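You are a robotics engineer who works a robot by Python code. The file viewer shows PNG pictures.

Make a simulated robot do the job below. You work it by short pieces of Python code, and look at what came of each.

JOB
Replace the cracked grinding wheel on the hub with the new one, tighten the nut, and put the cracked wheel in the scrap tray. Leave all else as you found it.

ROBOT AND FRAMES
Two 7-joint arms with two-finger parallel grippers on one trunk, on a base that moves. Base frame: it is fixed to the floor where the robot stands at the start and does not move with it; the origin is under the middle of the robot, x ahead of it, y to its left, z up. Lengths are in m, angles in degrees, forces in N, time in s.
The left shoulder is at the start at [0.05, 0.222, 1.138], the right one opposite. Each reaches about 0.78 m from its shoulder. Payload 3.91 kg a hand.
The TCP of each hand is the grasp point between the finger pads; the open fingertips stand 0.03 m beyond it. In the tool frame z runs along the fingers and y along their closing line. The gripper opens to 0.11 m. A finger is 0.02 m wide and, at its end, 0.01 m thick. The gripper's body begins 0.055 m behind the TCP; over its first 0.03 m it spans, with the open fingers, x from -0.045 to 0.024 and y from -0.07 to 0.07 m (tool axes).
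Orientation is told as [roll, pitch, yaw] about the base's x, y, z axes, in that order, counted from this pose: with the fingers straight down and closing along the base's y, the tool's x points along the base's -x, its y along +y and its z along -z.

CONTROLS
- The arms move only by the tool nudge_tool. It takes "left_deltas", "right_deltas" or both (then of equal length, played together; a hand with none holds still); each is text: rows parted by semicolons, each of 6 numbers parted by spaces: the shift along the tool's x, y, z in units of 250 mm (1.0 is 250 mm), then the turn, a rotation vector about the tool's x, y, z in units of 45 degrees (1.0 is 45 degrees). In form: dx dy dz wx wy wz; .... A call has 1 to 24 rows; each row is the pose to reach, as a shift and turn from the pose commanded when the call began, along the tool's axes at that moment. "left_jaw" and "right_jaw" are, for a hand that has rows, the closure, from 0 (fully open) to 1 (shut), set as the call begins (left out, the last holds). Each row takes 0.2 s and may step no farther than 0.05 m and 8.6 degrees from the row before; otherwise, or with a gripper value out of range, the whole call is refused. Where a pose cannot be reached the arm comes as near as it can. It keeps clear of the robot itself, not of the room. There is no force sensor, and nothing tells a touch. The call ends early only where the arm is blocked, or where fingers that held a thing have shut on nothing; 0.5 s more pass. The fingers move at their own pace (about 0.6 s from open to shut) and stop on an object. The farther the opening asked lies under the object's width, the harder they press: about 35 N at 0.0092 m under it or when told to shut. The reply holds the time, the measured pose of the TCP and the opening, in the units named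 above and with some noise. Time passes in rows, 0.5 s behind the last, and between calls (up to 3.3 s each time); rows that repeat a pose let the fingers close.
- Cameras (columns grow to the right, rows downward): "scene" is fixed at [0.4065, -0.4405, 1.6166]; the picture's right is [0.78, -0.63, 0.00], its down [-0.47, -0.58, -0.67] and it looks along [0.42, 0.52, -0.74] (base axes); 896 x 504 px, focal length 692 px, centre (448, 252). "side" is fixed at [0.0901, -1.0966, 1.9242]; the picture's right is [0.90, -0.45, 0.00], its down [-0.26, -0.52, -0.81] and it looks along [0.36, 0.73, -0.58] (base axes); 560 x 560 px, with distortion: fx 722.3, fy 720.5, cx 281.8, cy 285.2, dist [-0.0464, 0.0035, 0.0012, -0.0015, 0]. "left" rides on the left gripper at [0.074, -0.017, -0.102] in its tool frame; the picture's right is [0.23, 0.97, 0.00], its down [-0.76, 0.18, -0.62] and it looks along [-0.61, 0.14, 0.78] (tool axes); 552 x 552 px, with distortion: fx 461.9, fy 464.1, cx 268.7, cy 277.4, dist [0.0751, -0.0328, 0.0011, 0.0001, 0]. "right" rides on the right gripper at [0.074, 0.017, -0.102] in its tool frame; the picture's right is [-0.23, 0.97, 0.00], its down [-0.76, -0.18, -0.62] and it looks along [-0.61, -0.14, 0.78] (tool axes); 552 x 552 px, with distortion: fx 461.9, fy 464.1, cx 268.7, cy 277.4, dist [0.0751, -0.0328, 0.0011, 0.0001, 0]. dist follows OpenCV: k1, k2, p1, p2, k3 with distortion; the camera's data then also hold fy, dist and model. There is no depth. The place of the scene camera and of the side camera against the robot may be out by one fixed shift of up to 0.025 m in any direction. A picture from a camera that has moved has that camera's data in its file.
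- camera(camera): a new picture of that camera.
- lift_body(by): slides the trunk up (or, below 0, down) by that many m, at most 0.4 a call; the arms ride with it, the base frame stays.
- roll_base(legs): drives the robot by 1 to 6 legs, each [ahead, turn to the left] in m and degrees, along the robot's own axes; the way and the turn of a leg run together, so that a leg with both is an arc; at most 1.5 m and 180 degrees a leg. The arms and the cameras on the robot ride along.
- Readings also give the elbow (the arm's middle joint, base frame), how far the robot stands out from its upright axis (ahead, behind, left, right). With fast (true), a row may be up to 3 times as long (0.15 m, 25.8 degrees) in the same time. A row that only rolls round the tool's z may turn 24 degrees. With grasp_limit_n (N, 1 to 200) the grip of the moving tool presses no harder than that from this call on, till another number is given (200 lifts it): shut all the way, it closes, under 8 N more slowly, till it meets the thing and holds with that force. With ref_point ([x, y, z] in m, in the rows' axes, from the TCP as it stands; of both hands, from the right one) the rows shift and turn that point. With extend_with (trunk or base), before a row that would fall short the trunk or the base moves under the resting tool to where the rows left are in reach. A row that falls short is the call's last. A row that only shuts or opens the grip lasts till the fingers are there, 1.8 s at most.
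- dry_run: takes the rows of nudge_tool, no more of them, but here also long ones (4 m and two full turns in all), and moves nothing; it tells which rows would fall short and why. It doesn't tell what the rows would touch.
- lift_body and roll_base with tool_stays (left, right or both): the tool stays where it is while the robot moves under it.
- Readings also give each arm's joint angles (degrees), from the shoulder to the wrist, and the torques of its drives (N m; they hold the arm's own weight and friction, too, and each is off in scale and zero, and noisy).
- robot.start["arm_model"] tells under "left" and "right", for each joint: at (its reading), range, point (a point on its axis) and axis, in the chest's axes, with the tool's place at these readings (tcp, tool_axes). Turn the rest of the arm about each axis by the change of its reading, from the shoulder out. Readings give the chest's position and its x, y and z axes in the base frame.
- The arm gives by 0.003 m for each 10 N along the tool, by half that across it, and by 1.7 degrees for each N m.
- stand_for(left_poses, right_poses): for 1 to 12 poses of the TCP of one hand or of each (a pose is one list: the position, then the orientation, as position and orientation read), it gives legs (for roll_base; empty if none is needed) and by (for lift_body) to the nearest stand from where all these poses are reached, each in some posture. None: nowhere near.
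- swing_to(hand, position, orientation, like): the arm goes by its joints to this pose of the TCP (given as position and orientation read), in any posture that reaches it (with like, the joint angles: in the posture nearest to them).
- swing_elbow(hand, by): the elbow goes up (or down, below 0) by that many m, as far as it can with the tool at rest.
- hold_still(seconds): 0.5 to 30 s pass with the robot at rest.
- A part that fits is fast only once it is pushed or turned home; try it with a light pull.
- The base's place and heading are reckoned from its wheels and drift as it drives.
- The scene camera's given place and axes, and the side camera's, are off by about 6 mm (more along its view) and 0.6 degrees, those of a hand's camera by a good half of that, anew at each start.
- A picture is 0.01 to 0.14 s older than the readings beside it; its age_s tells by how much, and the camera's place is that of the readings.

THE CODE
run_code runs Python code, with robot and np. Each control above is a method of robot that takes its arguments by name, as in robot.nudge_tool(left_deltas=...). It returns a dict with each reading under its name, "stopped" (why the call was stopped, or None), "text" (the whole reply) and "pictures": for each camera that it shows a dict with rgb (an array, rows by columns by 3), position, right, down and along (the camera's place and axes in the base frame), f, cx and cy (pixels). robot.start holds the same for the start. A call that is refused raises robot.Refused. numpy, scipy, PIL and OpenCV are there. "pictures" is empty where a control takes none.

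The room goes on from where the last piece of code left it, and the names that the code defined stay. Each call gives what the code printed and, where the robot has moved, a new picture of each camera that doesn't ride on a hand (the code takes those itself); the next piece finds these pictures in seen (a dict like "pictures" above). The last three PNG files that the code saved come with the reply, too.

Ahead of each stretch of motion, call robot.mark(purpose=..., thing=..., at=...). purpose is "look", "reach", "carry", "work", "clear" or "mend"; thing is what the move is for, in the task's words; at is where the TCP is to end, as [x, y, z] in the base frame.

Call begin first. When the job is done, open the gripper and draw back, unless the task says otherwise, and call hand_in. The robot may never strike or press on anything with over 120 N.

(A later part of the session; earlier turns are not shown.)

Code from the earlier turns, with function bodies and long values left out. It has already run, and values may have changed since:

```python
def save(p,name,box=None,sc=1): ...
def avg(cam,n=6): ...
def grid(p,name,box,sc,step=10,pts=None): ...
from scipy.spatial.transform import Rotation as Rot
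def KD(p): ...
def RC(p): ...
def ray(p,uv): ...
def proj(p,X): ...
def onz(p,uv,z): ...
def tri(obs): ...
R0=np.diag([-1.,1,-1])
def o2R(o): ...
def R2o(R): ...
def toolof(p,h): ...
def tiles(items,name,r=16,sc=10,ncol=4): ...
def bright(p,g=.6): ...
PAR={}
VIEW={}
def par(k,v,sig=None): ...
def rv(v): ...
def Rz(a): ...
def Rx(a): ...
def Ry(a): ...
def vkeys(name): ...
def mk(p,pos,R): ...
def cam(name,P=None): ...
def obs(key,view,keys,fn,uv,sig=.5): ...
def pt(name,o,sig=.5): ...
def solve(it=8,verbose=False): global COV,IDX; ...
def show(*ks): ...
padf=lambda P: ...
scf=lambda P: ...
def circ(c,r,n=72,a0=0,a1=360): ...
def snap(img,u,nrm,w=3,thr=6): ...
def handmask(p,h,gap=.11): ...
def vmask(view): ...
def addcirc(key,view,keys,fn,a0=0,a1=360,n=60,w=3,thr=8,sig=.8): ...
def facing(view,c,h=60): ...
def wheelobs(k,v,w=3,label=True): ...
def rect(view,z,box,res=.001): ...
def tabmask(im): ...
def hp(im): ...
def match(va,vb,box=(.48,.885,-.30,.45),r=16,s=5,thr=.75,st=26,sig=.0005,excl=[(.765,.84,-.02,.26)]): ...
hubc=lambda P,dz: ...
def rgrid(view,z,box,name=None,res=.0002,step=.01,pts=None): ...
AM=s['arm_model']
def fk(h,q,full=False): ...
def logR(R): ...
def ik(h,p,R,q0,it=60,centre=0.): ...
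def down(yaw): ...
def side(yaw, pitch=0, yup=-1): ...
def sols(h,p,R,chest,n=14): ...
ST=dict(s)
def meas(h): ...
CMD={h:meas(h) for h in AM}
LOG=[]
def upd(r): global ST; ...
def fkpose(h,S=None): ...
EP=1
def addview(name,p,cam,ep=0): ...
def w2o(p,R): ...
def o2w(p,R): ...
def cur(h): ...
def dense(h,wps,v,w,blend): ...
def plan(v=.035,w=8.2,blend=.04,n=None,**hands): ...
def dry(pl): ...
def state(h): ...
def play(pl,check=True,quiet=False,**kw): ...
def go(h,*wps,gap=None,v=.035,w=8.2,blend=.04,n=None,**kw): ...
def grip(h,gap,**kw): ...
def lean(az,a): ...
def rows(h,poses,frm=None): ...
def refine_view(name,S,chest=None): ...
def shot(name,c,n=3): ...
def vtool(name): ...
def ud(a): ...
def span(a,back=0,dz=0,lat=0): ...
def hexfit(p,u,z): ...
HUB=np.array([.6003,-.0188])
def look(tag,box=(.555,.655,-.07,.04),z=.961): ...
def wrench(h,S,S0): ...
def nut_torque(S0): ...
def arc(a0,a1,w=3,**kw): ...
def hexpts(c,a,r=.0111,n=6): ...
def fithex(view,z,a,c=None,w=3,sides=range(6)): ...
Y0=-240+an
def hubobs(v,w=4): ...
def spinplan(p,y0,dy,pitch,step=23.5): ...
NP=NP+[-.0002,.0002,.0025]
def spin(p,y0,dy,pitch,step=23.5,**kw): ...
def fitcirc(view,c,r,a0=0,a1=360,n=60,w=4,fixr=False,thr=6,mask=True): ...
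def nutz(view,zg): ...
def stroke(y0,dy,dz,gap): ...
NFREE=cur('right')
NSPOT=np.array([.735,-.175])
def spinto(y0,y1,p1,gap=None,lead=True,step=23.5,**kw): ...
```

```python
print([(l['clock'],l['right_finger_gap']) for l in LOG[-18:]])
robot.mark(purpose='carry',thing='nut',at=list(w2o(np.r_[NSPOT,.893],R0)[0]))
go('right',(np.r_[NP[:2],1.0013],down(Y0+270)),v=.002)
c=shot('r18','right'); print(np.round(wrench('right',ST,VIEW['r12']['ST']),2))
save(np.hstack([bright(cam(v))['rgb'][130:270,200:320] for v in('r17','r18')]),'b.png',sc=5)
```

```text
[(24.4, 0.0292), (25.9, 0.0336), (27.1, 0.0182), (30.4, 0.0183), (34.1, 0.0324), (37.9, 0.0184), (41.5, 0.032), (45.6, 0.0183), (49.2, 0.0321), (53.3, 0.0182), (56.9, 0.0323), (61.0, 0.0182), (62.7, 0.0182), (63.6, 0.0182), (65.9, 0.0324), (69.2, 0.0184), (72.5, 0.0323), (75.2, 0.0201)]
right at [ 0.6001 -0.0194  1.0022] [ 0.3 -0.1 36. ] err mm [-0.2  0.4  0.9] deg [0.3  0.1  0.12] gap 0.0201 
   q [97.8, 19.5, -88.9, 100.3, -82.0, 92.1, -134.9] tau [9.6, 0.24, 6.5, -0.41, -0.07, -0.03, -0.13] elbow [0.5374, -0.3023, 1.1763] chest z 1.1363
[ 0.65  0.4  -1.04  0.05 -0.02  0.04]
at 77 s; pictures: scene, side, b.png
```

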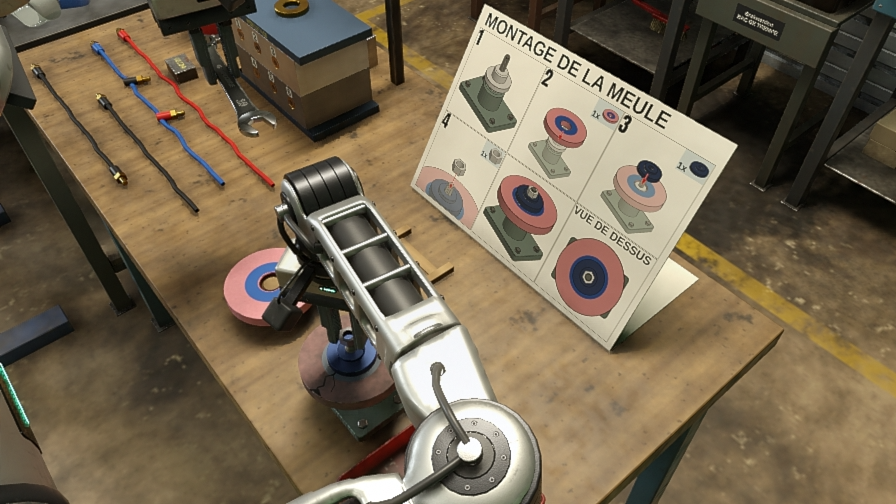

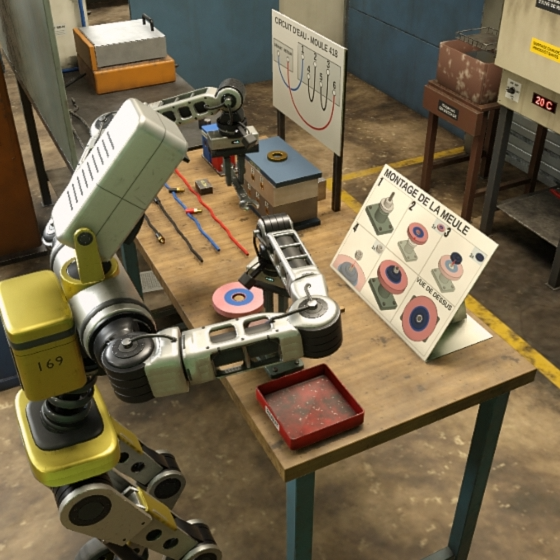

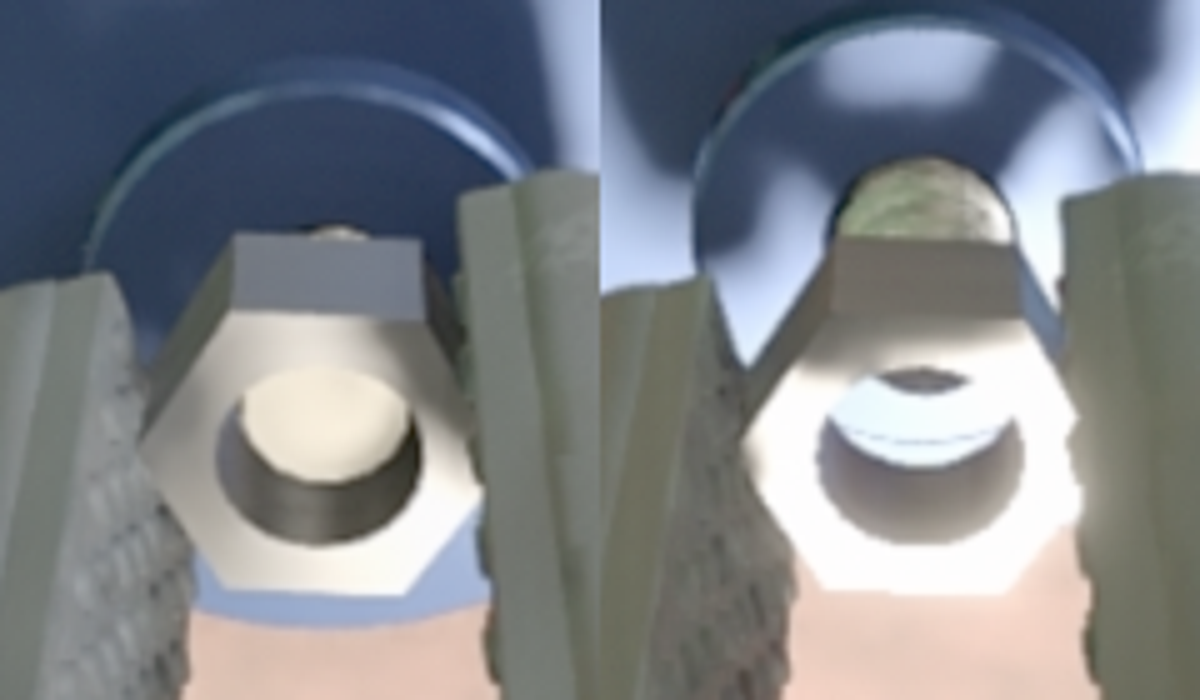

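```python
ZT=PAR['zt'][0]; print(ZT)
go('right',(np.r_[NP[:2],1.02],down(36)),(np.r_[NSPOT+[-.02,.02],1.0],down(5)),(np.r_[NSPOT,.93],down(0)),(np.r_[NSPOT,ZT+.038],down(0)),blend=.04,v=.03)
go('right',(np.r_[NSPOT,ZT+.0325],down(0)),v=.003)
c=shot('r19','right'); print(np.round(wrench('right',ST,LOG[-2]),2))
save(bright(c),'b.png',(150,90,380,300),4)
```

```text
0.8579879704702693
right at [ 0.7339 -0.1748  0.8946] [ 0.  -0.2  0.2] err mm [-1.1  0.2 -1.4] deg [ 0.   -0.2   0.19] gap 0.0201 
   q [87.2, 31.3, -95.6, 75.4, -90.7, 82.5, -135.9] tau [11.42, -0.42, 6.53, 0.53, 0.01, 0.08, -0.04] elbow [0.5203, -0.3577, 1.1232] chest z 1.1362
right at [ 0.7347 -0.1752  0.89  ] [ 0.  -0.1  0.1] err mm [-0.3 -0.2 -0.5] deg [ 0.   -0.1   0.09] gap 0.0201 
   q [86.7, 31.2, -95.8, 75.0, -90.9, 82.0, -136.1] tau [11.36, -0.55, 6.29, 0.12, 0.01, 0.03, -0.12] elbow [0.5191, -0.359, 1.1194] chest z 1.1362
[ 3.08  0.37 -0.91 -0.03  0.56  0.08]
at 81 s; pictures: scene, side, b.png
```

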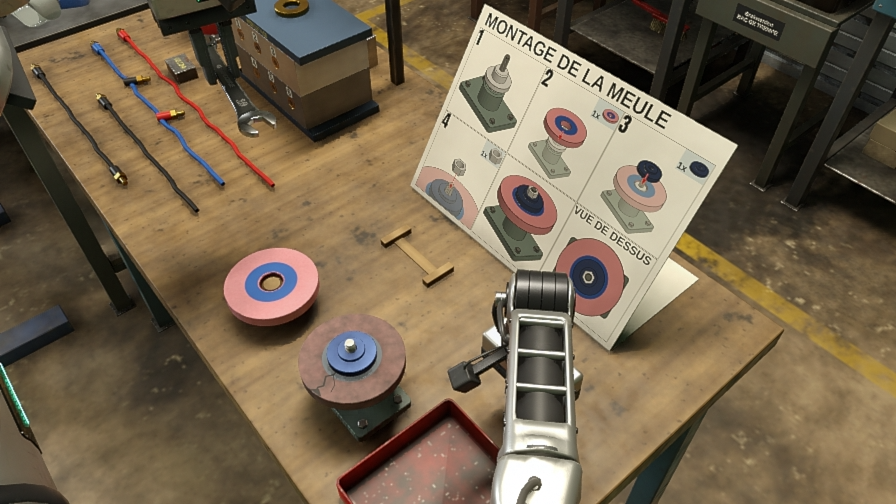

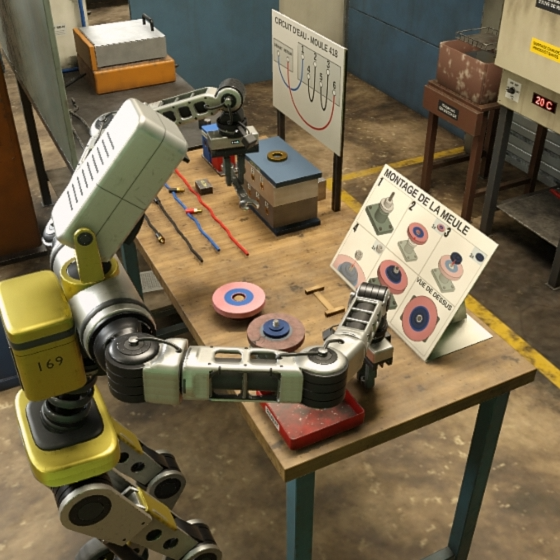

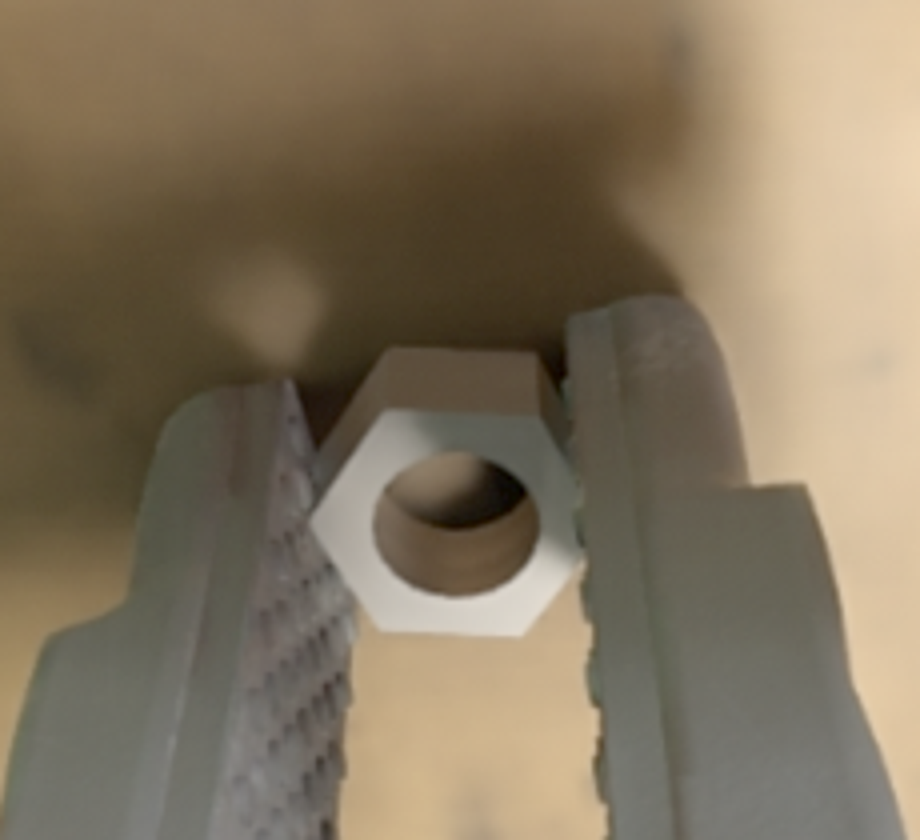

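```python
robot.mark(purpose='clear',thing='nut',at=list(CMD['right'][0]))
grip('right',.04); c=shot('r20','right')
FP=np.r_[NP[:2],.9692]
robot.mark(purpose='reach',thing='flange',at=list(w2o(FP,R0)[0]))
go('right',(np.r_[NSPOT,.97],down(0)),(np.r_[.67,-.10,1.025],down(10)),(np.r_[NP[:2],1.03],down(20)),(np.r_[NP[:2],.99],down(20)),gap=.078,blend=.035)
c=shot('r21','right'); shot('s21','scene')
print(fitcirc('r21',np.r_[HUB,.9458],.0289),vtool('r21')[0])
save(np.hstack([bright(cam(v))['rgb'][40:330,90:440] for v in('r20','r21')]),'b.png',sc=2.2)
```

```text
right at [ 0.7343 -0.1747  0.89  ] [ 0.  -0.1  0.2] err mm [-0.7  0.3 -0.5] deg [ 0.   -0.1   0.19] gap 0.0402 
   q [86.7, 31.2, -95.8, 75.1, -91.0, 82.0, -136.0] tau [11.2, -0.57, 6.38, 0.07, 0.08, 0.11, -0.15] elbow [0.5191, -0.359, 1.1194] chest z 1.1362
right at [ 0.5997 -0.0213  0.99  ] [-0.1 -0.3 20.1] err mm [-0.6 -1.5  0. ] deg [ 0.01 -0.32  0.09] gap 0.078 
   q [98.0, 19.5, -91.2, 100.8, -82.6, 90.0, -118.8] tau [9.51, 0.16, 6.88, -0.45, 0.06, 0.01, -0.13] elbow [0.5363, -0.3016, 1.1778] chest z 1.1363
(array([ 0.6009, -0.0202,  0.0286]), 0.21, 57) [ 0.6    -0.0208  0.9893]
at 84 s; pictures: scene, side, b.png
```

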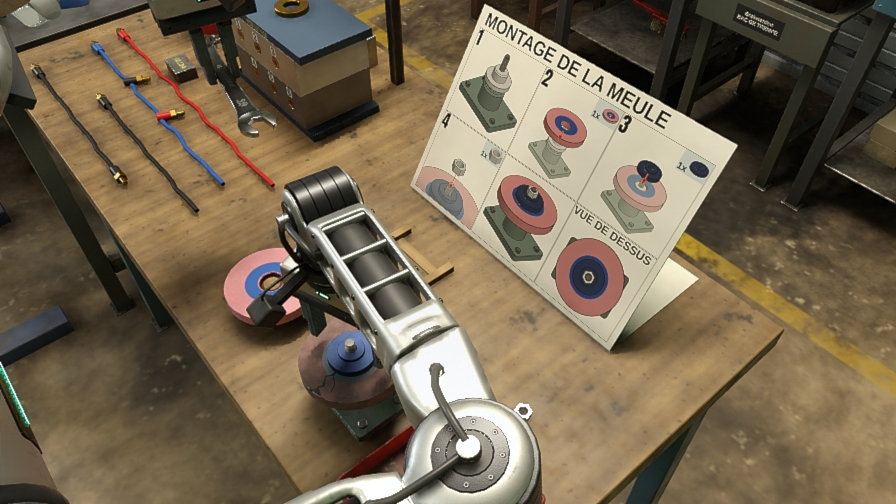

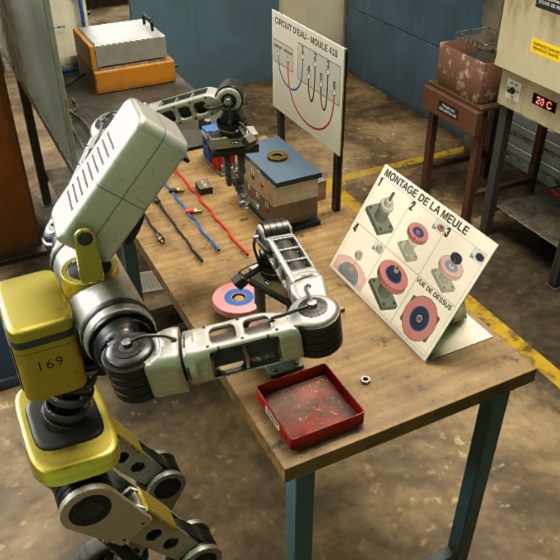

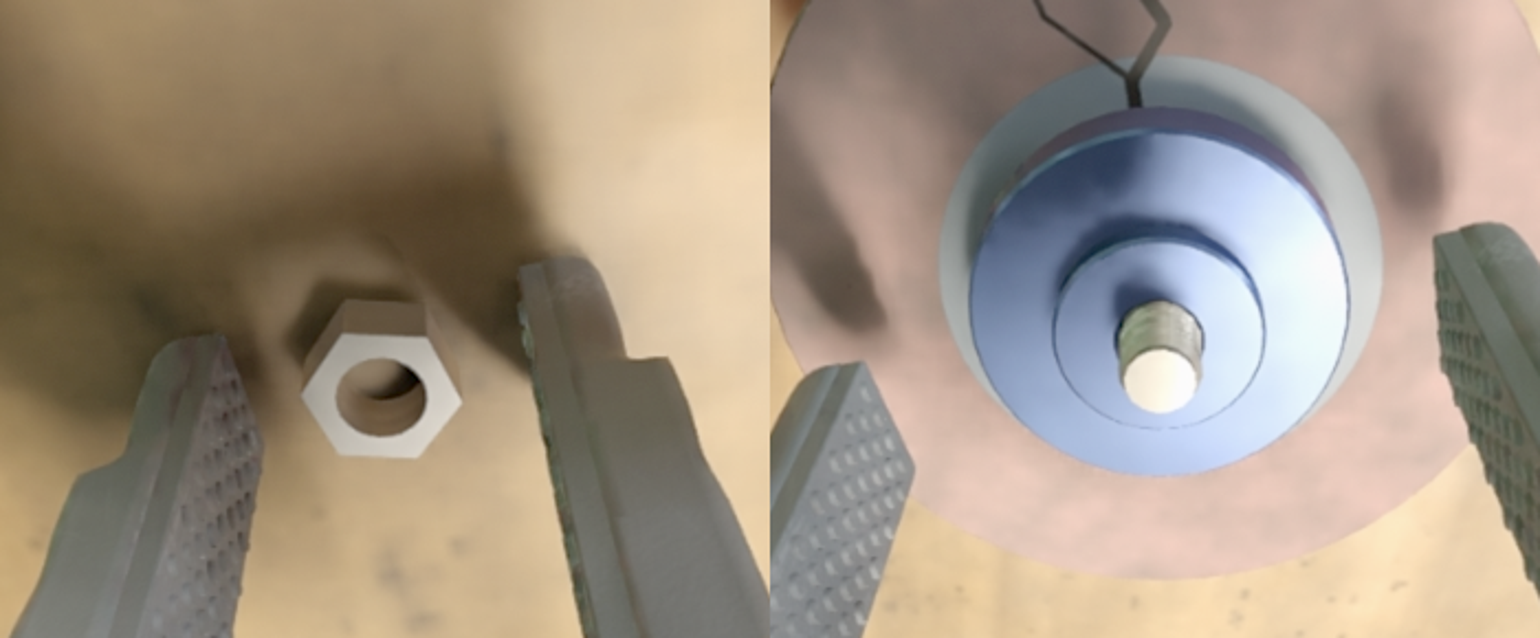

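```python
FP=np.r_[NP[:2]+[.0008,.0006],.9692]
go('right',(FP,down(20)),v=.012)
grip('right',0); shot('r22','right')
FSPOT=np.array([.745,-.085])
assert .055<ST['right_finger_gap']<.06
robot.mark(purpose='carry',thing='flange',at=list(w2o(np.r_[FSPOT,.891],R0)[0]))
go('right',(FP+[0,0,.036],down(20)),v=.006)
c=shot('r23','right'); print(np.round(wrench('right',ST,VIEW['r21']['ST']),2))
save(np.hstack([bright(cam(v))['rgb'][40:330,90:440] for v in('r22','r23')]),'b.png',sc=2.2)
```

```text
right at [ 0.6003 -0.0197  0.9684] [-0.1 -0.2 20.1] err mm [-0.8 -0.5 -0.8] deg [-0.03 -0.22  0.09] gap 0.078 
   q [95.9, 19.3, -92.8, 100.9, -85.0, 88.0, -118.6] tau [9.75, -0.4, 6.67, -0.08, 0.01, 0.02, -0.05] elbow [0.5406, -0.3013, 1.1682] chest z 1.1363
right at [ 0.6003 -0.0199  0.9702] [ 0.  -0.2 20.1] err mm [-0.8 -0.7  1. ] deg [ 0.07 -0.19  0.09] gap 0.0569 
   q [95.9, 19.3, -92.7, 100.9, -84.9, 88.1, -118.7] tau [10.0, -0.42, 6.51, -0.63, 0.02, 0.15, -0.04] elbow [0.5406, -0.3013, 1.1682] chest z 1.1363
right at [ 0.6001 -0.0195  1.0054] [ 0.  -0.3 20.1] err mm [-1.  -0.3  0.2] deg [ 0.1  -0.28  0.09] gap 0.0569 
   q [99.1, 19.2, -89.7, 99.9, -81.2, 91.6, -119.2] tau [10.58, -0.36, 7.33, -1.0, 0.16, 0.17, -0.14] elbow [0.5366, -0.3017, 1.1841] chest z 1.1363
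[ 2.33  2.96  2.96 -0.71  0.56  0.01]
at 88 s; pictures: scene, side, b.png
```

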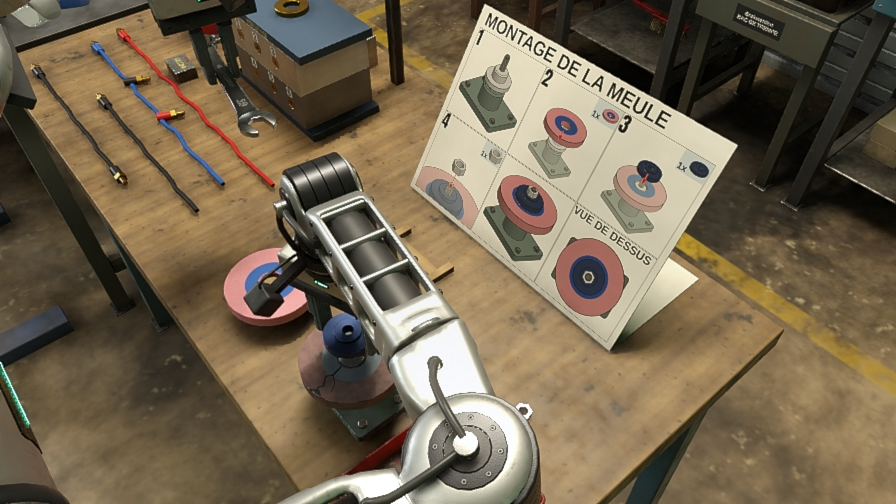

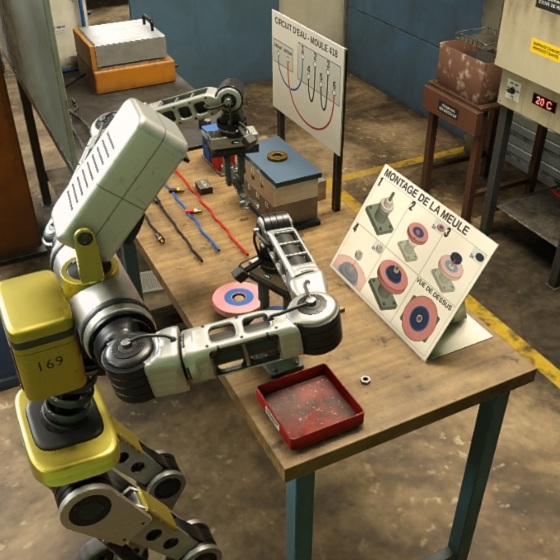

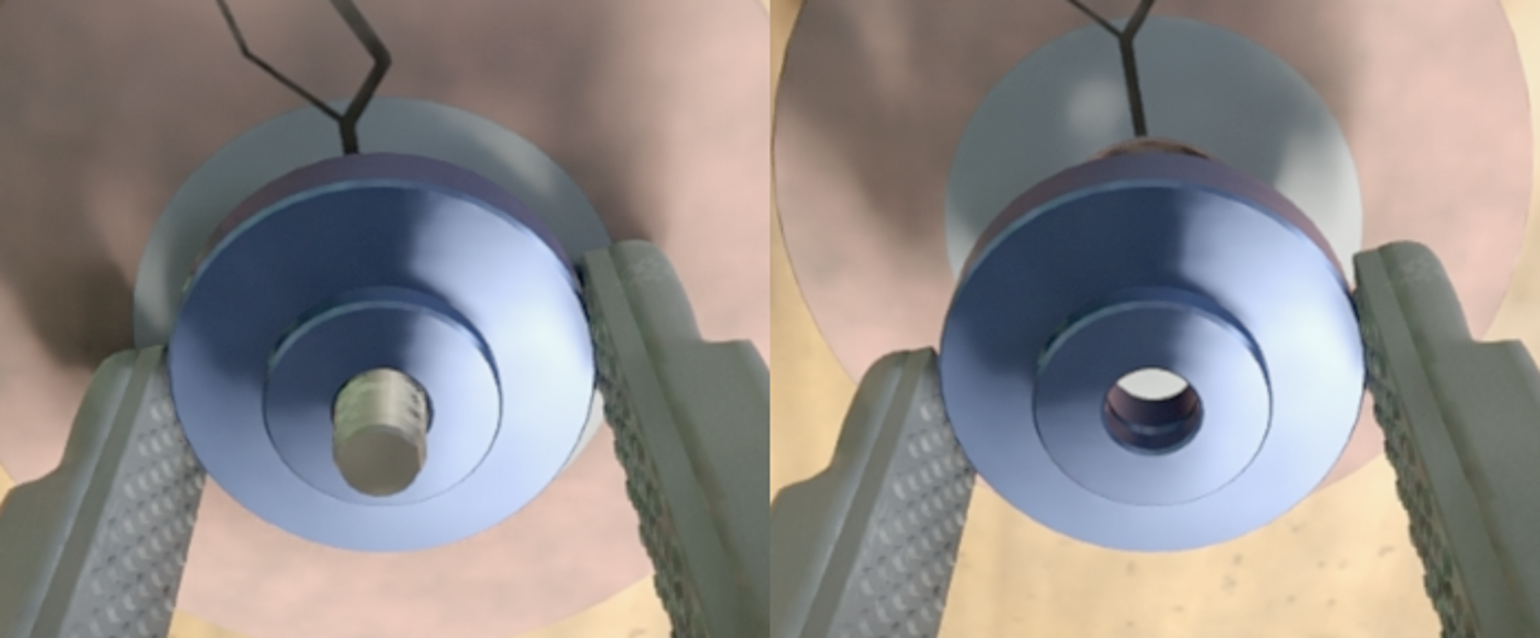

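```python
go('right',(FP+[.03,-.01,.048],down(20)),(np.r_[FSPOT,1.0],down(15)),(np.r_[FSPOT,.8975],down(15)),blend=.045,v=.028)
go('right',(np.r_[FSPOT,.8912],down(15)),v=.003)
shot('r24','right')
robot.mark(purpose='clear',thing='flange',at=list(w2o(np.r_[FSPOT,1.0],R0)[0]))
grip('right',.078); shot('r25','right')
save(np.hstack([bright(cam(v))['rgb'][40:330,90:440] for v in('r24','r25')]),'b.png',sc=2.2)
for ch in([.0,0,1.138],[-.05,0,1.138]):
    ch=np.array(ch); print('chest',ch)
    for nm,h,p,R in[('prehub','right',(.49,-.019,.928),side(0,0,1)),('hub15','right',(.538,-.036,.928),side(15,0,1)),
        ('new','right',(.529,.171,.894),side(0,0,1)),('tray','right',(.545,-.196,.915),side(0,25,1))]:
        for q,el in sols(h,p,R,ch,10): print(' ',nm,np.round(q),np.round(el,2))
```

```text
right at [ 0.7461 -0.0858  0.8971] [-0.2  0.2 15.3] err mm [ 1.1 -0.8 -0.4] deg [-0.25  0.14  0.29] gap 0.0569 
   q [86.9, 16.3, -95.1, 64.9, -90.3, 83.6, -146.4] tau [12.58, -0.42, 6.44, 0.48, -0.02, 0.0, -0.02] elbow [0.5463, -0.2882, 1.1222] chest z 1.1363
right at [ 0.7453 -0.0857  0.891 ] [-0.2  0.1 15.3] err mm [ 0.3 -0.7 -0.2] deg [-0.22  0.04  0.29] gap 0.0569 
   q [86.4, 16.3, -95.3, 64.9, -90.6, 82.9, -146.4] tau [12.27, -0.54, 6.19, -0.18, -0.01, 0.1, -0.15] elbow [0.5436, -0.2892, 1.1199] chest z 1.1363
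right at [ 0.7456 -0.0857  0.891 ] [ 0.   0.  14.9] err mm [ 0.6 -0.7 -0.2] deg [ 0.    0.   -0.11] gap 0.0781 
   q [86.4, 16.3, -95.3, 64.8, -90.6, 82.9, -146.2] tau [11.96, -0.68, 5.96, 0.09, 0.05, 0.1, -0.13] elbow [0.5436, -0.2892, 1.1199] chest z 1.1363
chest [0.    0.    1.138]
  prehub [  2.  -6. -36. 106. -67. -40. 146.] [ 0.07 -0.18  0.84]
  prehub [ 11.   4. -47. 106. 117.  53. -25.] [ 0.12 -0.23  0.85]
  hub15 [   1.  -23.   -8.  103. -164.   21. -128.] [ 0.07 -0.1   0.87]
  hub15 [  6.  -5. -23. 103. -22. -22. 108.] [ 0.1  -0.19  0.85]
  hub15 [ 25.  21. -52. 103. 136.  41. -18.] [ 0.18 -0.31  0.89]
  new [ 38. -23. -70.  51. 116.  67.   4.] [ 0.22 -0.09  0.93]
  tray [ 12.   9. -11. 114.  -4. -60. 106.] [ 0.13 -0.26  0.85]
  tray [  96.   44. -127.  114.    3.  -62. -156.] [ 0.27 -0.42  1.15]
chest [-0.05   0.     1.138]
  prehub [  9.  -8. -32.  97. -65. -37. 147.] [ 0.06 -0.17  0.85]
  prehub [ 19.   4. -46.  97. 121.  51. -22.] [ 0.11 -0.23  0.86]
  prehub [  79.   12. -119.   97.  -15.  -91. -151.] [ 0.29 -0.27  1.07]
  hub15 [  11.  -23.   -4.   92. -161.   19. -129.] [ 0.07 -0.11  0.87]
  hub15 [ 15.  -6. -20.  92. -19. -19. 108.] [ 0.09 -0.19  0.86]
  hub15 [  78.   23. -116.   92.  -29.  -65. -147.] [ 0.27 -0.32  1.07]
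  hub15 [ 34.  20. -55.  92. 138.  38. -12.] [ 0.17 -0.31  0.91]
  tray [ 20.   7. -11. 102.  -3. -57. 105.] [ 0.12 -0.26  0.87]
at 92 s; pictures: scene, side, b.png
```

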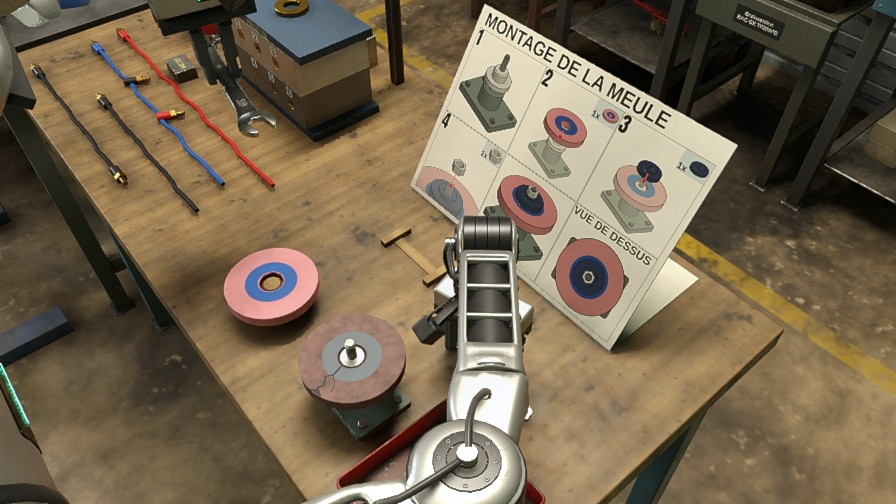

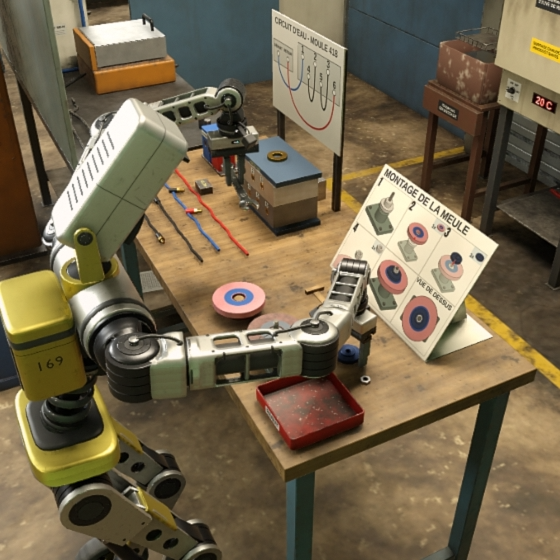

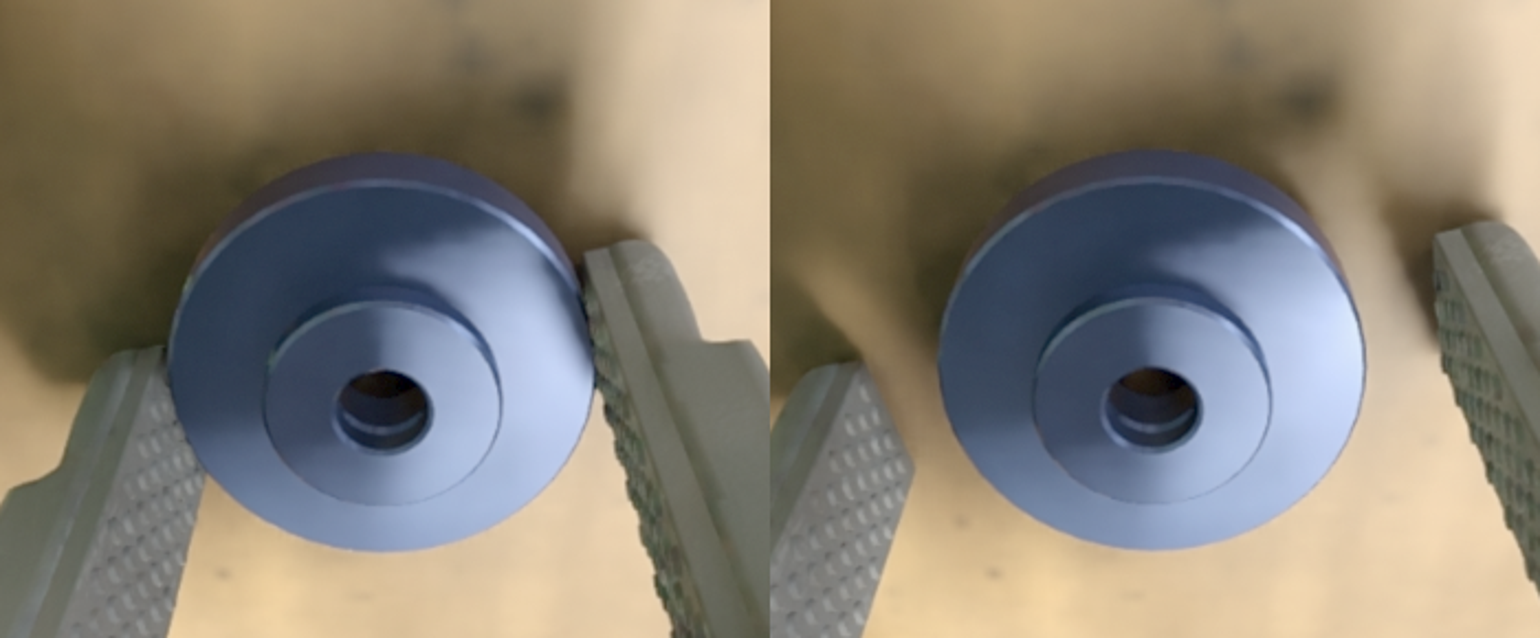

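```python
def asif(p,R,bx,hd,by=0):
    Q=Rz(-hd); return Q@(np.array(p)-[bx,by,0])+[.2031,0,0],Q@R
def track(h,q,poses,chest):
    out=[]; P,T=fk(h,q)
    for p,R in poses:
        p=p-chest; w=logR(T.T@R); worst=0
        for t in np.linspace(0,1,13)[1:]:
            q,e,el=ik(h,P+(p-P)*t,T@rv(w*t),q,12,4.); worst=max(worst,e)
        P,T=p,R; print('   ',np.round(q),np.round(el,2),round(worst,4))
for bx,hd in((-.02,25),(-.05,25),(0,15)):
  for yu in(-1,1):
    W=[((.47,-.06,1.04),side(20,50,yu)),((.485,-.04,.928),side(10,0,yu)),((.542,-.03,.928),side(10,0,yu)),((.542,-.03,.985),side(10,0,yu)),
       ((.53,-.196,.985),side(0,15,yu)),((.545,-.196,.92),side(0,25,yu)),((.53,-.196,.91),side(0,55,yu)),((.48,-.15,.99),side(0,35,yu)),((.47,.05,.93),side(0,0,yu)),
       ((.49,.171,.894),side(0,0,yu)),((.529,.171,.894),side(0,0,yu)),((.529,.171,.985),side(0,0,yu)),((.536,-.03,.985),side(10,0,yu)),((.536,-.03,.928),side(10,0,yu))]
    ps=[w2o(np.r_[FSPOT,.98],down(15))]+[asif(p,R,bx,hd) for p,R in W]
    print(bx,hd,yu,robot.dry_run(right_deltas=rows('right',ps))['text'])
    if bx==-.02: track('right',np.array(ST['right_joint angles']),ps,np.array([.2031,0,1.138]))
```

```text
-0.02 25 -1 right hand would fall short: row 2, 3, 4, 5, 6, 7, 8, 9, 10, 14, 15 (row 2: joint 3, 7 at its end (1 is at the shoulder); short by 0.035 m and 12.0 degrees; another posture of the arm reaches the last pose; with extend_with the robot looks for a place from which the rows are in reach)
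    [  97.   17.  -96.   65.  -83.   89. -146.] [ 0.34 -0.29  0.03] 0.0
    [ 148.   52. -147.  139. -120.   61. -172.] [ 0.16 -0.45  0.15] 0.0332
    [ 102.   18. -147.  127. -164.  115. -119.] [ 0.33 -0.3   0.04] 0.0716
    [ 105.   20. -147.  117. -164.  104. -123.] [ 0.33 -0.32  0.06] 0.0777
    [ 115.   25. -147.  124. -164.  101. -128.] [ 0.31 -0.34  0.1 ] 0.0767
    [ 134.   83. -147.  136. -164.   76. -172.] [ 0.1  -0.52  0.02] 0.1174
    [ 126.   89. -147.  129. -164.   62. -172.] [ 0.07 -0.52 -0.  ] 0.1231
    [ 122.   75. -147.  125. -142.   63. -172.] [ 0.13 -0.51  0.03] 0.0479
    [ 134.   81. -147.  144. -154.   79. -172.] [ 0.1  -0.51  0.03] 0.0392
    [ 100.    5. -147.  115. -155.  115. -115.] [ 0.35 -0.24  0.03] 0.0081
    [  91.  -12. -145.   83. -149.  104. -123.] [ 0.34 -0.15 -0.01] 0.0025
    [  90.   -8. -145.   78. -153.   98. -126.] [ 0.34 -0.17 -0.02] 0.0
    [ 105.   -6. -141.   90. -146.   98. -129.] [ 0.34 -0.18  0.06] 0.0
    [ 115.   25. -147.  126. -164.  102. -127.] [ 0.31 -0.34  0.1 ] 0.0631
    [ 105.   20. -147.  118. -164.  105. -123.] [ 0.33 -0.31  0.05] 0.0766
-0.02 25 1 right hand would fall short: row 3, 4, 5, 6, 7, 8, 9, 10, 14, 15 (row 3: joint 4, 5 at its end (1 is at the shoulder); short by 0.067 m and 34.0 degrees; another posture of the arm reaches the last pose; with extend_with the robot looks for a place from which the rows are in reach)
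    [  97.   17.  -96.   65.  -83.   89. -146.] [ 0.34 -0.29  0.03] 0.0
    [ 100.   73.  -89.  137. -118.   81.  -19.] [ 0.16 -0.5   0.02] 0.0
    [ 102.   18. -147.  127. -164.  115.   61.] [ 0.33 -0.3   0.04] 0.0716
    [ 105.   20. -147.  117. -164.  104.   57.] [ 0.33 -0.32  0.06] 0.0777
    [ 115.   25. -147.  124. -164.  101.   52.] [ 0.31 -0.34  0.1 ] 0.0767
    [ 156.  147. -147.  139. -164.   56.  -60.] [-0.03 -0.39 -0.23] 0.0748
    [ 127.   90. -147.  129. -164.   61.    0.] [ 0.07 -0.52 -0.01] 0.069
    [   1.   79.  -11.  124. -136.   72.  -24.] [ 0.07 -0.51 -0.06] 0.0385
    [  24.   82.  -32.  144. -155.   84.   -5.] [ 0.09 -0.52 -0.04] 0.008
    [ 100.    5. -147.  115. -155.  115.   65.] [ 0.35 -0.24  0.03] 0.0081
    [  90.  -11. -144.   83. -151.  104.   56.] [ 0.34 -0.16 -0.02] 0.0025
    [  89.   -7. -142.   78. -156.   99.   52.] [ 0.34 -0.17 -0.02] 0.0
    [ 104.   -4. -138.   90. -149.   99.   48.] [ 0.34 -0.19  0.05] 0.0
    [ 115.   25. -147.  126. -164.  102.   53.] [ 0.31 -0.34  0.1 ] 0.063
    [ 105.   20. -147.  118. -164.  105.   57.] [ 0.33 -0.31  0.05] 0.0766
-0.05 25 -1 right hand would fall short: row 2, 3, 4, 5, 6, 7, 8, 9, 14, 15 (row 2: joint 3, 7 at its end (1 is at the shoulder); short by 0.055 m and 20.0 degrees; another posture of the arm reaches the last pose; with extend_with the robot looks for a place from which the rows are in reach)
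-0.05 25 1 right hand would fall short: row 3, 4, 5, 6, 7, 8, 10, 14, 15 (row 3: joint 5 at its end (1 is at the shoulder); short by 0.066 m and 33.0 degrees; another posture of the arm reaches the last pose; with extend_with the robot looks for a place from which the rows are in reach)
0 15 -1 right hand would fall short: row 2, 3, 4, 5, 6, 7, 8, 14, 15 (row 2: joint 3, 7 at its end (1 is at the shoulder); short by 0.015 m and 8.0 degrees; another posture of the arm reaches the last pose; with extend_with the robot looks for a place from which the rows are in reach)
0 15 1 right hand would fall short: row 3, 4, 5, 6, 7, 8, 14, 15 (row 3: joint 5 at its end (1 is at the shoulder); short by 0.065 m and 32.0 degrees; another posture of the arm reaches the last pose; with extend_with the robot looks for a place from which the rows are in reach)
at 92 s; pictures: scene, side
```

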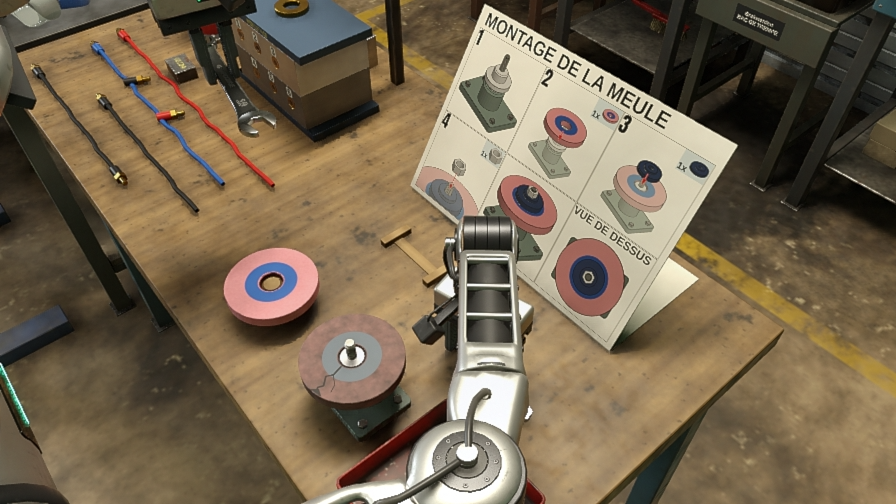

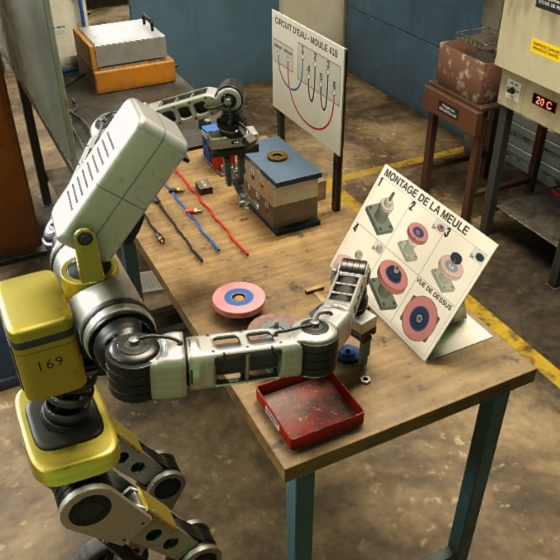

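```python
CH=np.array([.2031,0,1.138])
for bx,hd in((-.02,25),(-.02,15)):
    yu=-1
    W=[((.47,-.045,.95),side(10,0,yu)),((.485,-.04,.928),side(10,0,yu)),((.542,-.03,.928),side(10,0,yu)),((.542,-.03,.985),side(10,0,yu)),
       ((.53,-.196,.985),side(0,15,yu)),((.545,-.196,.92),side(0,25,yu)),((.53,-.196,.91),side(0,55,yu)),((.48,-.15,.99),side(0,35,yu)),((.47,.05,.93),side(0,0,yu)),
       ((.49,.171,.894),side(0,0,yu)),((.529,.171,.894),side(0,0,yu)),((.529,.171,.985),side(0,0,yu)),((.536,-.03,.985),side(10,0,yu)),((.536,-.03,.928),side(10,0,yu))]
    ps=[asif(p,R,bx,hd) for p,R in W]
    q,e,el=ik('right',ps[0][0]-CH,ps[0][1],[10,25,-50,110,-50,-50,-20]); print(bx,hd,q,e)
    track('right',q,ps,CH)
    for lift in[((.745,-.085,1.05),down(15)),((.66,-.16,1.06),side(0,60,-1)),((.66,-.16,1.06),Ry(-30)@down(15))]:
        q0=ik('right',np.array(lift[0])-CH,lift[1],ST['right_joint angles'])
        print(' lift',np.round(q0[0]),q0[1])
        for t in np.linspace(0,1,7):
            P,T=fk('right',q0[0]+(q-q0[0])*t); print('      ',np.round(Rz(hd)@P+[bx,0,1.138],2),np.round(Rz(hd)@T[:,2],2))
```

```text
-0.02 25 [ -3.9024  41.5352 -33.1913 133.1811 -52.7428 -65.8268 -13.0159] 1.7159221588385842e-07
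    [ -6.  39. -31. 133. -53. -64. -15.] [ 0.04 -0.4  -0.24] 0.0
    [ -5.  37. -30. 127. -55. -59. -12.] [ 0.04 -0.39 -0.24] 0.0
    [  3.  35. -28. 118. -49. -54. -14.] [ 0.08 -0.38 -0.25] 0.0
    [  8.  36. -26. 125. -38. -60. -24.] [ 0.1  -0.39 -0.24] 0.0
    [-24.  56.  13. 137.  -8. -64. -22.] [ 0.   -0.47 -0.16] 0.0
    [-19.  54.   6. 129.  -2. -62. -27.] [ 0.01 -0.46 -0.17] 0.0
    [ -3.  69.  -1. 124.  41. -79. -32.] [ 0.06 -0.5  -0.11] 0.0
    [ 10.  77. -16. 144.  23. -87. -11.] [ 0.08 -0.51 -0.07] 0.0079
    [ 19.  24. -56. 115. -59. -87. -14.] [ 0.15 -0.33 -0.26] 0.008
    [ 24.  -0. -52.  83. -69. -78.  -8.] [ 0.18 -0.2  -0.27] 0.0
    [ 29.   1. -51.  78. -66. -74.  -6.] [ 0.2  -0.21 -0.26] 0.0
    [ 33.   0. -48.  90. -59. -79. -22.] [ 0.22 -0.21 -0.24] 0.0
    [  8.  38. -28. 126. -39. -61. -23.] [ 0.1  -0.4  -0.24] 0.0
    [  2.  34. -28. 119. -50. -54. -14.] [ 0.08 -0.38 -0.25] 0.0
 lift [ 101.   16.  -89.   63.  -82.   99. -147.] 1.0334706667811185e-08
       [0.51 0.15 1.05] [ 0.  0. -1.]
       [0.44 0.23 0.98] [-0.24  0.48 -0.84]
       [0.39 0.27 0.98] [-0.33  0.84 -0.43]
       [0.4  0.26 1.01] [-0.1   0.99  0.01]
       [0.44 0.2  1.02] [0.34 0.9  0.25]
       [0.48 0.09 0.99] [0.77 0.6  0.22]
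       [ 0.47 -0.04  0.95] [0.98 0.17 0.  ]
 lift [ 151.   23. -147.  127.  -98.   41. -172.] 0.0433672523936117
       [0.45 0.05 1.04] [ 0.54  0.23 -0.81]
       [0.29 0.15 0.97] [-0.1   0.56 -0.82]
       [0.18 0.2  1.02] [-0.53  0.76 -0.36]
       [0.19 0.22 1.11] [-0.42  0.88  0.22]
       [0.3  0.19 1.14] [0.11 0.85 0.52]
       [0.42 0.1  1.07] [0.7  0.61 0.38]
       [ 0.47 -0.04  0.95] [0.98 0.17 0.  ]
 lift [ 107.   47.  -91.  120. -103.   85. -122.] 2.5318034472145148e-08
       [0.46 0.05 1.06] [ 0.45  0.21 -0.87]
       [0.37 0.13 1.02] [ 0.    0.61 -0.79]
       [0.31 0.18 1.04] [-0.29  0.87 -0.39]
       [0.31 0.18 1.09] [-0.22  0.97  0.11]
       [0.37 0.15 1.1 ] [0.2  0.89 0.42]
       [0.44 0.07 1.05] [0.71 0.61 0.35]
       [ 0.47 -0.04  0.95] [0.98 0.17 0.  ]
-0.02 15 [  6.5933  32.5408 -40.7896 126.5424 -49.6598 -59.316  -19.569 ] 1.373694340846518e-06
    [  5.  31. -39. 127. -50. -58. -21.] [ 0.09 -0.37 -0.26] 0.0
    [  6.  29. -39. 121. -53. -54. -17.] [ 0.09 -0.36 -0.26] 0.0
    [ 14.  27. -37. 110. -48. -49. -18.] [ 0.13 -0.34 -0.26] 0.0
    [ 19.  28. -36. 117. -37. -56. -28.] [ 0.15 -0.35 -0.25] 0.0
    [  5.  53. -14. 131.  -7. -65. -29.] [ 0.08 -0.46 -0.18] 0.0
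    [  7.  51. -19. 122.  -1. -63. -31.] [ 0.09 -0.45 -0.19] 0.0
    [ 26.  55. -26. 116.  36. -86. -40.] [ 0.15 -0.46 -0.15] 0.0
    [ 34.  59. -38. 138.  19. -92. -22.] [ 0.15 -0.47 -0.13] 0.0
    [ 27.  17. -65. 107. -56. -84. -12.] [ 0.19 -0.29 -0.25] 0.0
    [ 31.  -7. -62.  73. -65. -77.  -4.] [ 0.21 -0.17 -0.25] 0.0
    [ 37.  -7. -63.  66. -60. -74.  -0.] [ 0.23 -0.17 -0.23] 0.0
    [ 43.  -5. -60.  79. -52. -79. -15.] [ 0.26 -0.18 -0.21] 0.0
    [ 26.  35. -47. 118. -37. -62. -19.] [ 0.17 -0.38 -0.22] 0.0
    [ 19.  33. -46. 111. -47. -56. -11.] [ 0.15 -0.37 -0.24] 0.0
 lift [ 101.   16.  -89.   63.  -82.   99. -147.] 1.0334706667811185e-08
       [0.53 0.06 1.05] [ 0.  0. -1.]
       [0.47 0.15 0.98] [-0.16  0.49 -0.86]
       [0.43 0.21 0.98] [-0.22  0.85 -0.47]
       [0.42 0.22 1.01] [-0.03  1.   -0.02]
       [0.45 0.17 1.03] [0.36 0.9  0.26]
       [0.48 0.07 1.01] [0.77 0.59 0.25]
       [ 0.47 -0.05  0.95] [ 0.98  0.17 -0.  ]
 lift [ 151.   23. -147.  127.  -98.   41. -172.] 0.0433672523936117
       [ 0.45 -0.03  1.04] [ 0.57  0.14 -0.81]
       [0.32 0.09 0.97] [ 0.03  0.54 -0.84]
       [0.22 0.17 1.01] [-0.37  0.81 -0.45]
       [0.21 0.2  1.09] [-0.34  0.93  0.12]
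       [0.3  0.17 1.14] [0.12 0.87 0.47]
       [0.42 0.09 1.08] [0.69 0.61 0.4 ]
       [ 0.47 -0.05  0.95] [ 0.98  0.17 -0.  ]
 lift [ 107.   47.  -91.  120. -103.   85. -122.] 2.5318034472145148e-08
       [ 0.46 -0.04  1.06] [ 0.48  0.13 -0.87]
       [0.39 0.06 1.02] [ 0.11  0.58 -0.81]
       [0.33 0.13 1.04] [-0.16  0.88 -0.44]
       [0.32 0.15 1.09] [-0.13  0.99  0.06]
       [0.38 0.12 1.11] [0.24 0.89 0.4 ]
       [0.45 0.05 1.06] [0.72 0.59 0.37]
       [ 0.47 -0.05  0.95] [ 0.98  0.17 -0.  ]
at 92 s; pictures: none, as the robot has not moved
```

```python
UP=(np.array([.70,-.2,1.07]),down(-45))
robot.mark(purpose='clear',thing='flange',at=list(w2o(*UP)[0]))
go('right',(np.r_[FSPOT,.99],down(15)),UP,blend=.06)
shot('r26','right'); shot('s26','scene',6); shot('d26','side',6); shot('l26','left')
robot.mark(purpose='reach',thing='cracked wheel',at=[.542,-.03,.928])
def rollto(legs):
    global EP
    def chest(S): 
        A=np.array(S['chest axes']).T; return np.mean([S['robot x, y, heading'][:2],S['chest position'][:2]],0),np.arctan2(A[1,0],A[0,0])
    r=robot.roll_base(legs=legs); upd(r); print(r['text'])
    old=PAR['ep%d'%EP].copy(); EP+=1; par('ep%d'%EP,old,[.006,.008,.015])
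    for h in AM:
        a=[meas(h),fkpose(h),toolof(robot.camera(camera=h)['pictures'][h],h)]; CMD[h]=(np.mean([x[0] for x in a],0),Rot.from_matrix([x[1] for x in a]).mean().as_matrix())
rollto([[-.23,20]])
c=shot('r27','right'); shot('l27','left')
save(np.hstack([cam(v)['rgb'] for v in('r26','r27','l27')]),'b.png')
grid(cam('s26'),'a.png',(315,320,390,390),12,step=5)
```

```text
right at [ 0.7001 -0.2018  1.0694] [  0.2   0.1 -44.8] err mm [ 0.1 -1.8 -0.6] deg [ 0.21 -0.07  0.19] gap 0.0781 
   q [105.3, 38.3, -90.3, 83.1, -78.8, 100.3, -89.2] tau [10.89, -0.97, 6.56, -0.71, 0.09, 0.16, -0.15] elbow [0.489, -0.3946, 1.2063] chest z 1.1397
clock: 96.3
left_position: [0.2981, 0.4133, 1.1489]
left_orientation: [0.0, 0.0, 99.6]
left_finger_gap: 0.0187
left_joint angles: [123.7, 52.3, -101.3, 83.1, -71.4, 107.7, -68.4]
left_joint torques: [12.1, -3.5, 5.86, -1.11, 0.08, 0.01, 0.06]
left_elbow: [0.0291, 0.449, 1.2469]
right_position: [0.5103, -0.0619, 1.0695]
right_orientation: [0.1, 0.0, -25.6]
right_finger_gap: 0.0781
right_joint angles: [105.4, 38.1, -90.4, 83.1, -79.0, 100.3, -88.8]
right_joint torques: [10.43, -0.77, 6.5, -0.78, 0.07, 0.07, -0.09]
right_elbow: [0.3745, -0.3121, 1.2047]
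trunk travel left (down, up): [-0.381, 0.102]
robot x, y, heading: [-0.0254, -0.0396, 19.8]
stands out: [0.555, 0.293, 0.511, 0.453]
chest position: [-0.0253, -0.0409, 1.139]
chest axes: [[0.9414, 0.3374, -0.0004], [-0.3374, 0.9414, 0.0], [0.0004, 0.0002, 1.0]]
at 96 s; pictures: scene, side, b.png, a.png
```

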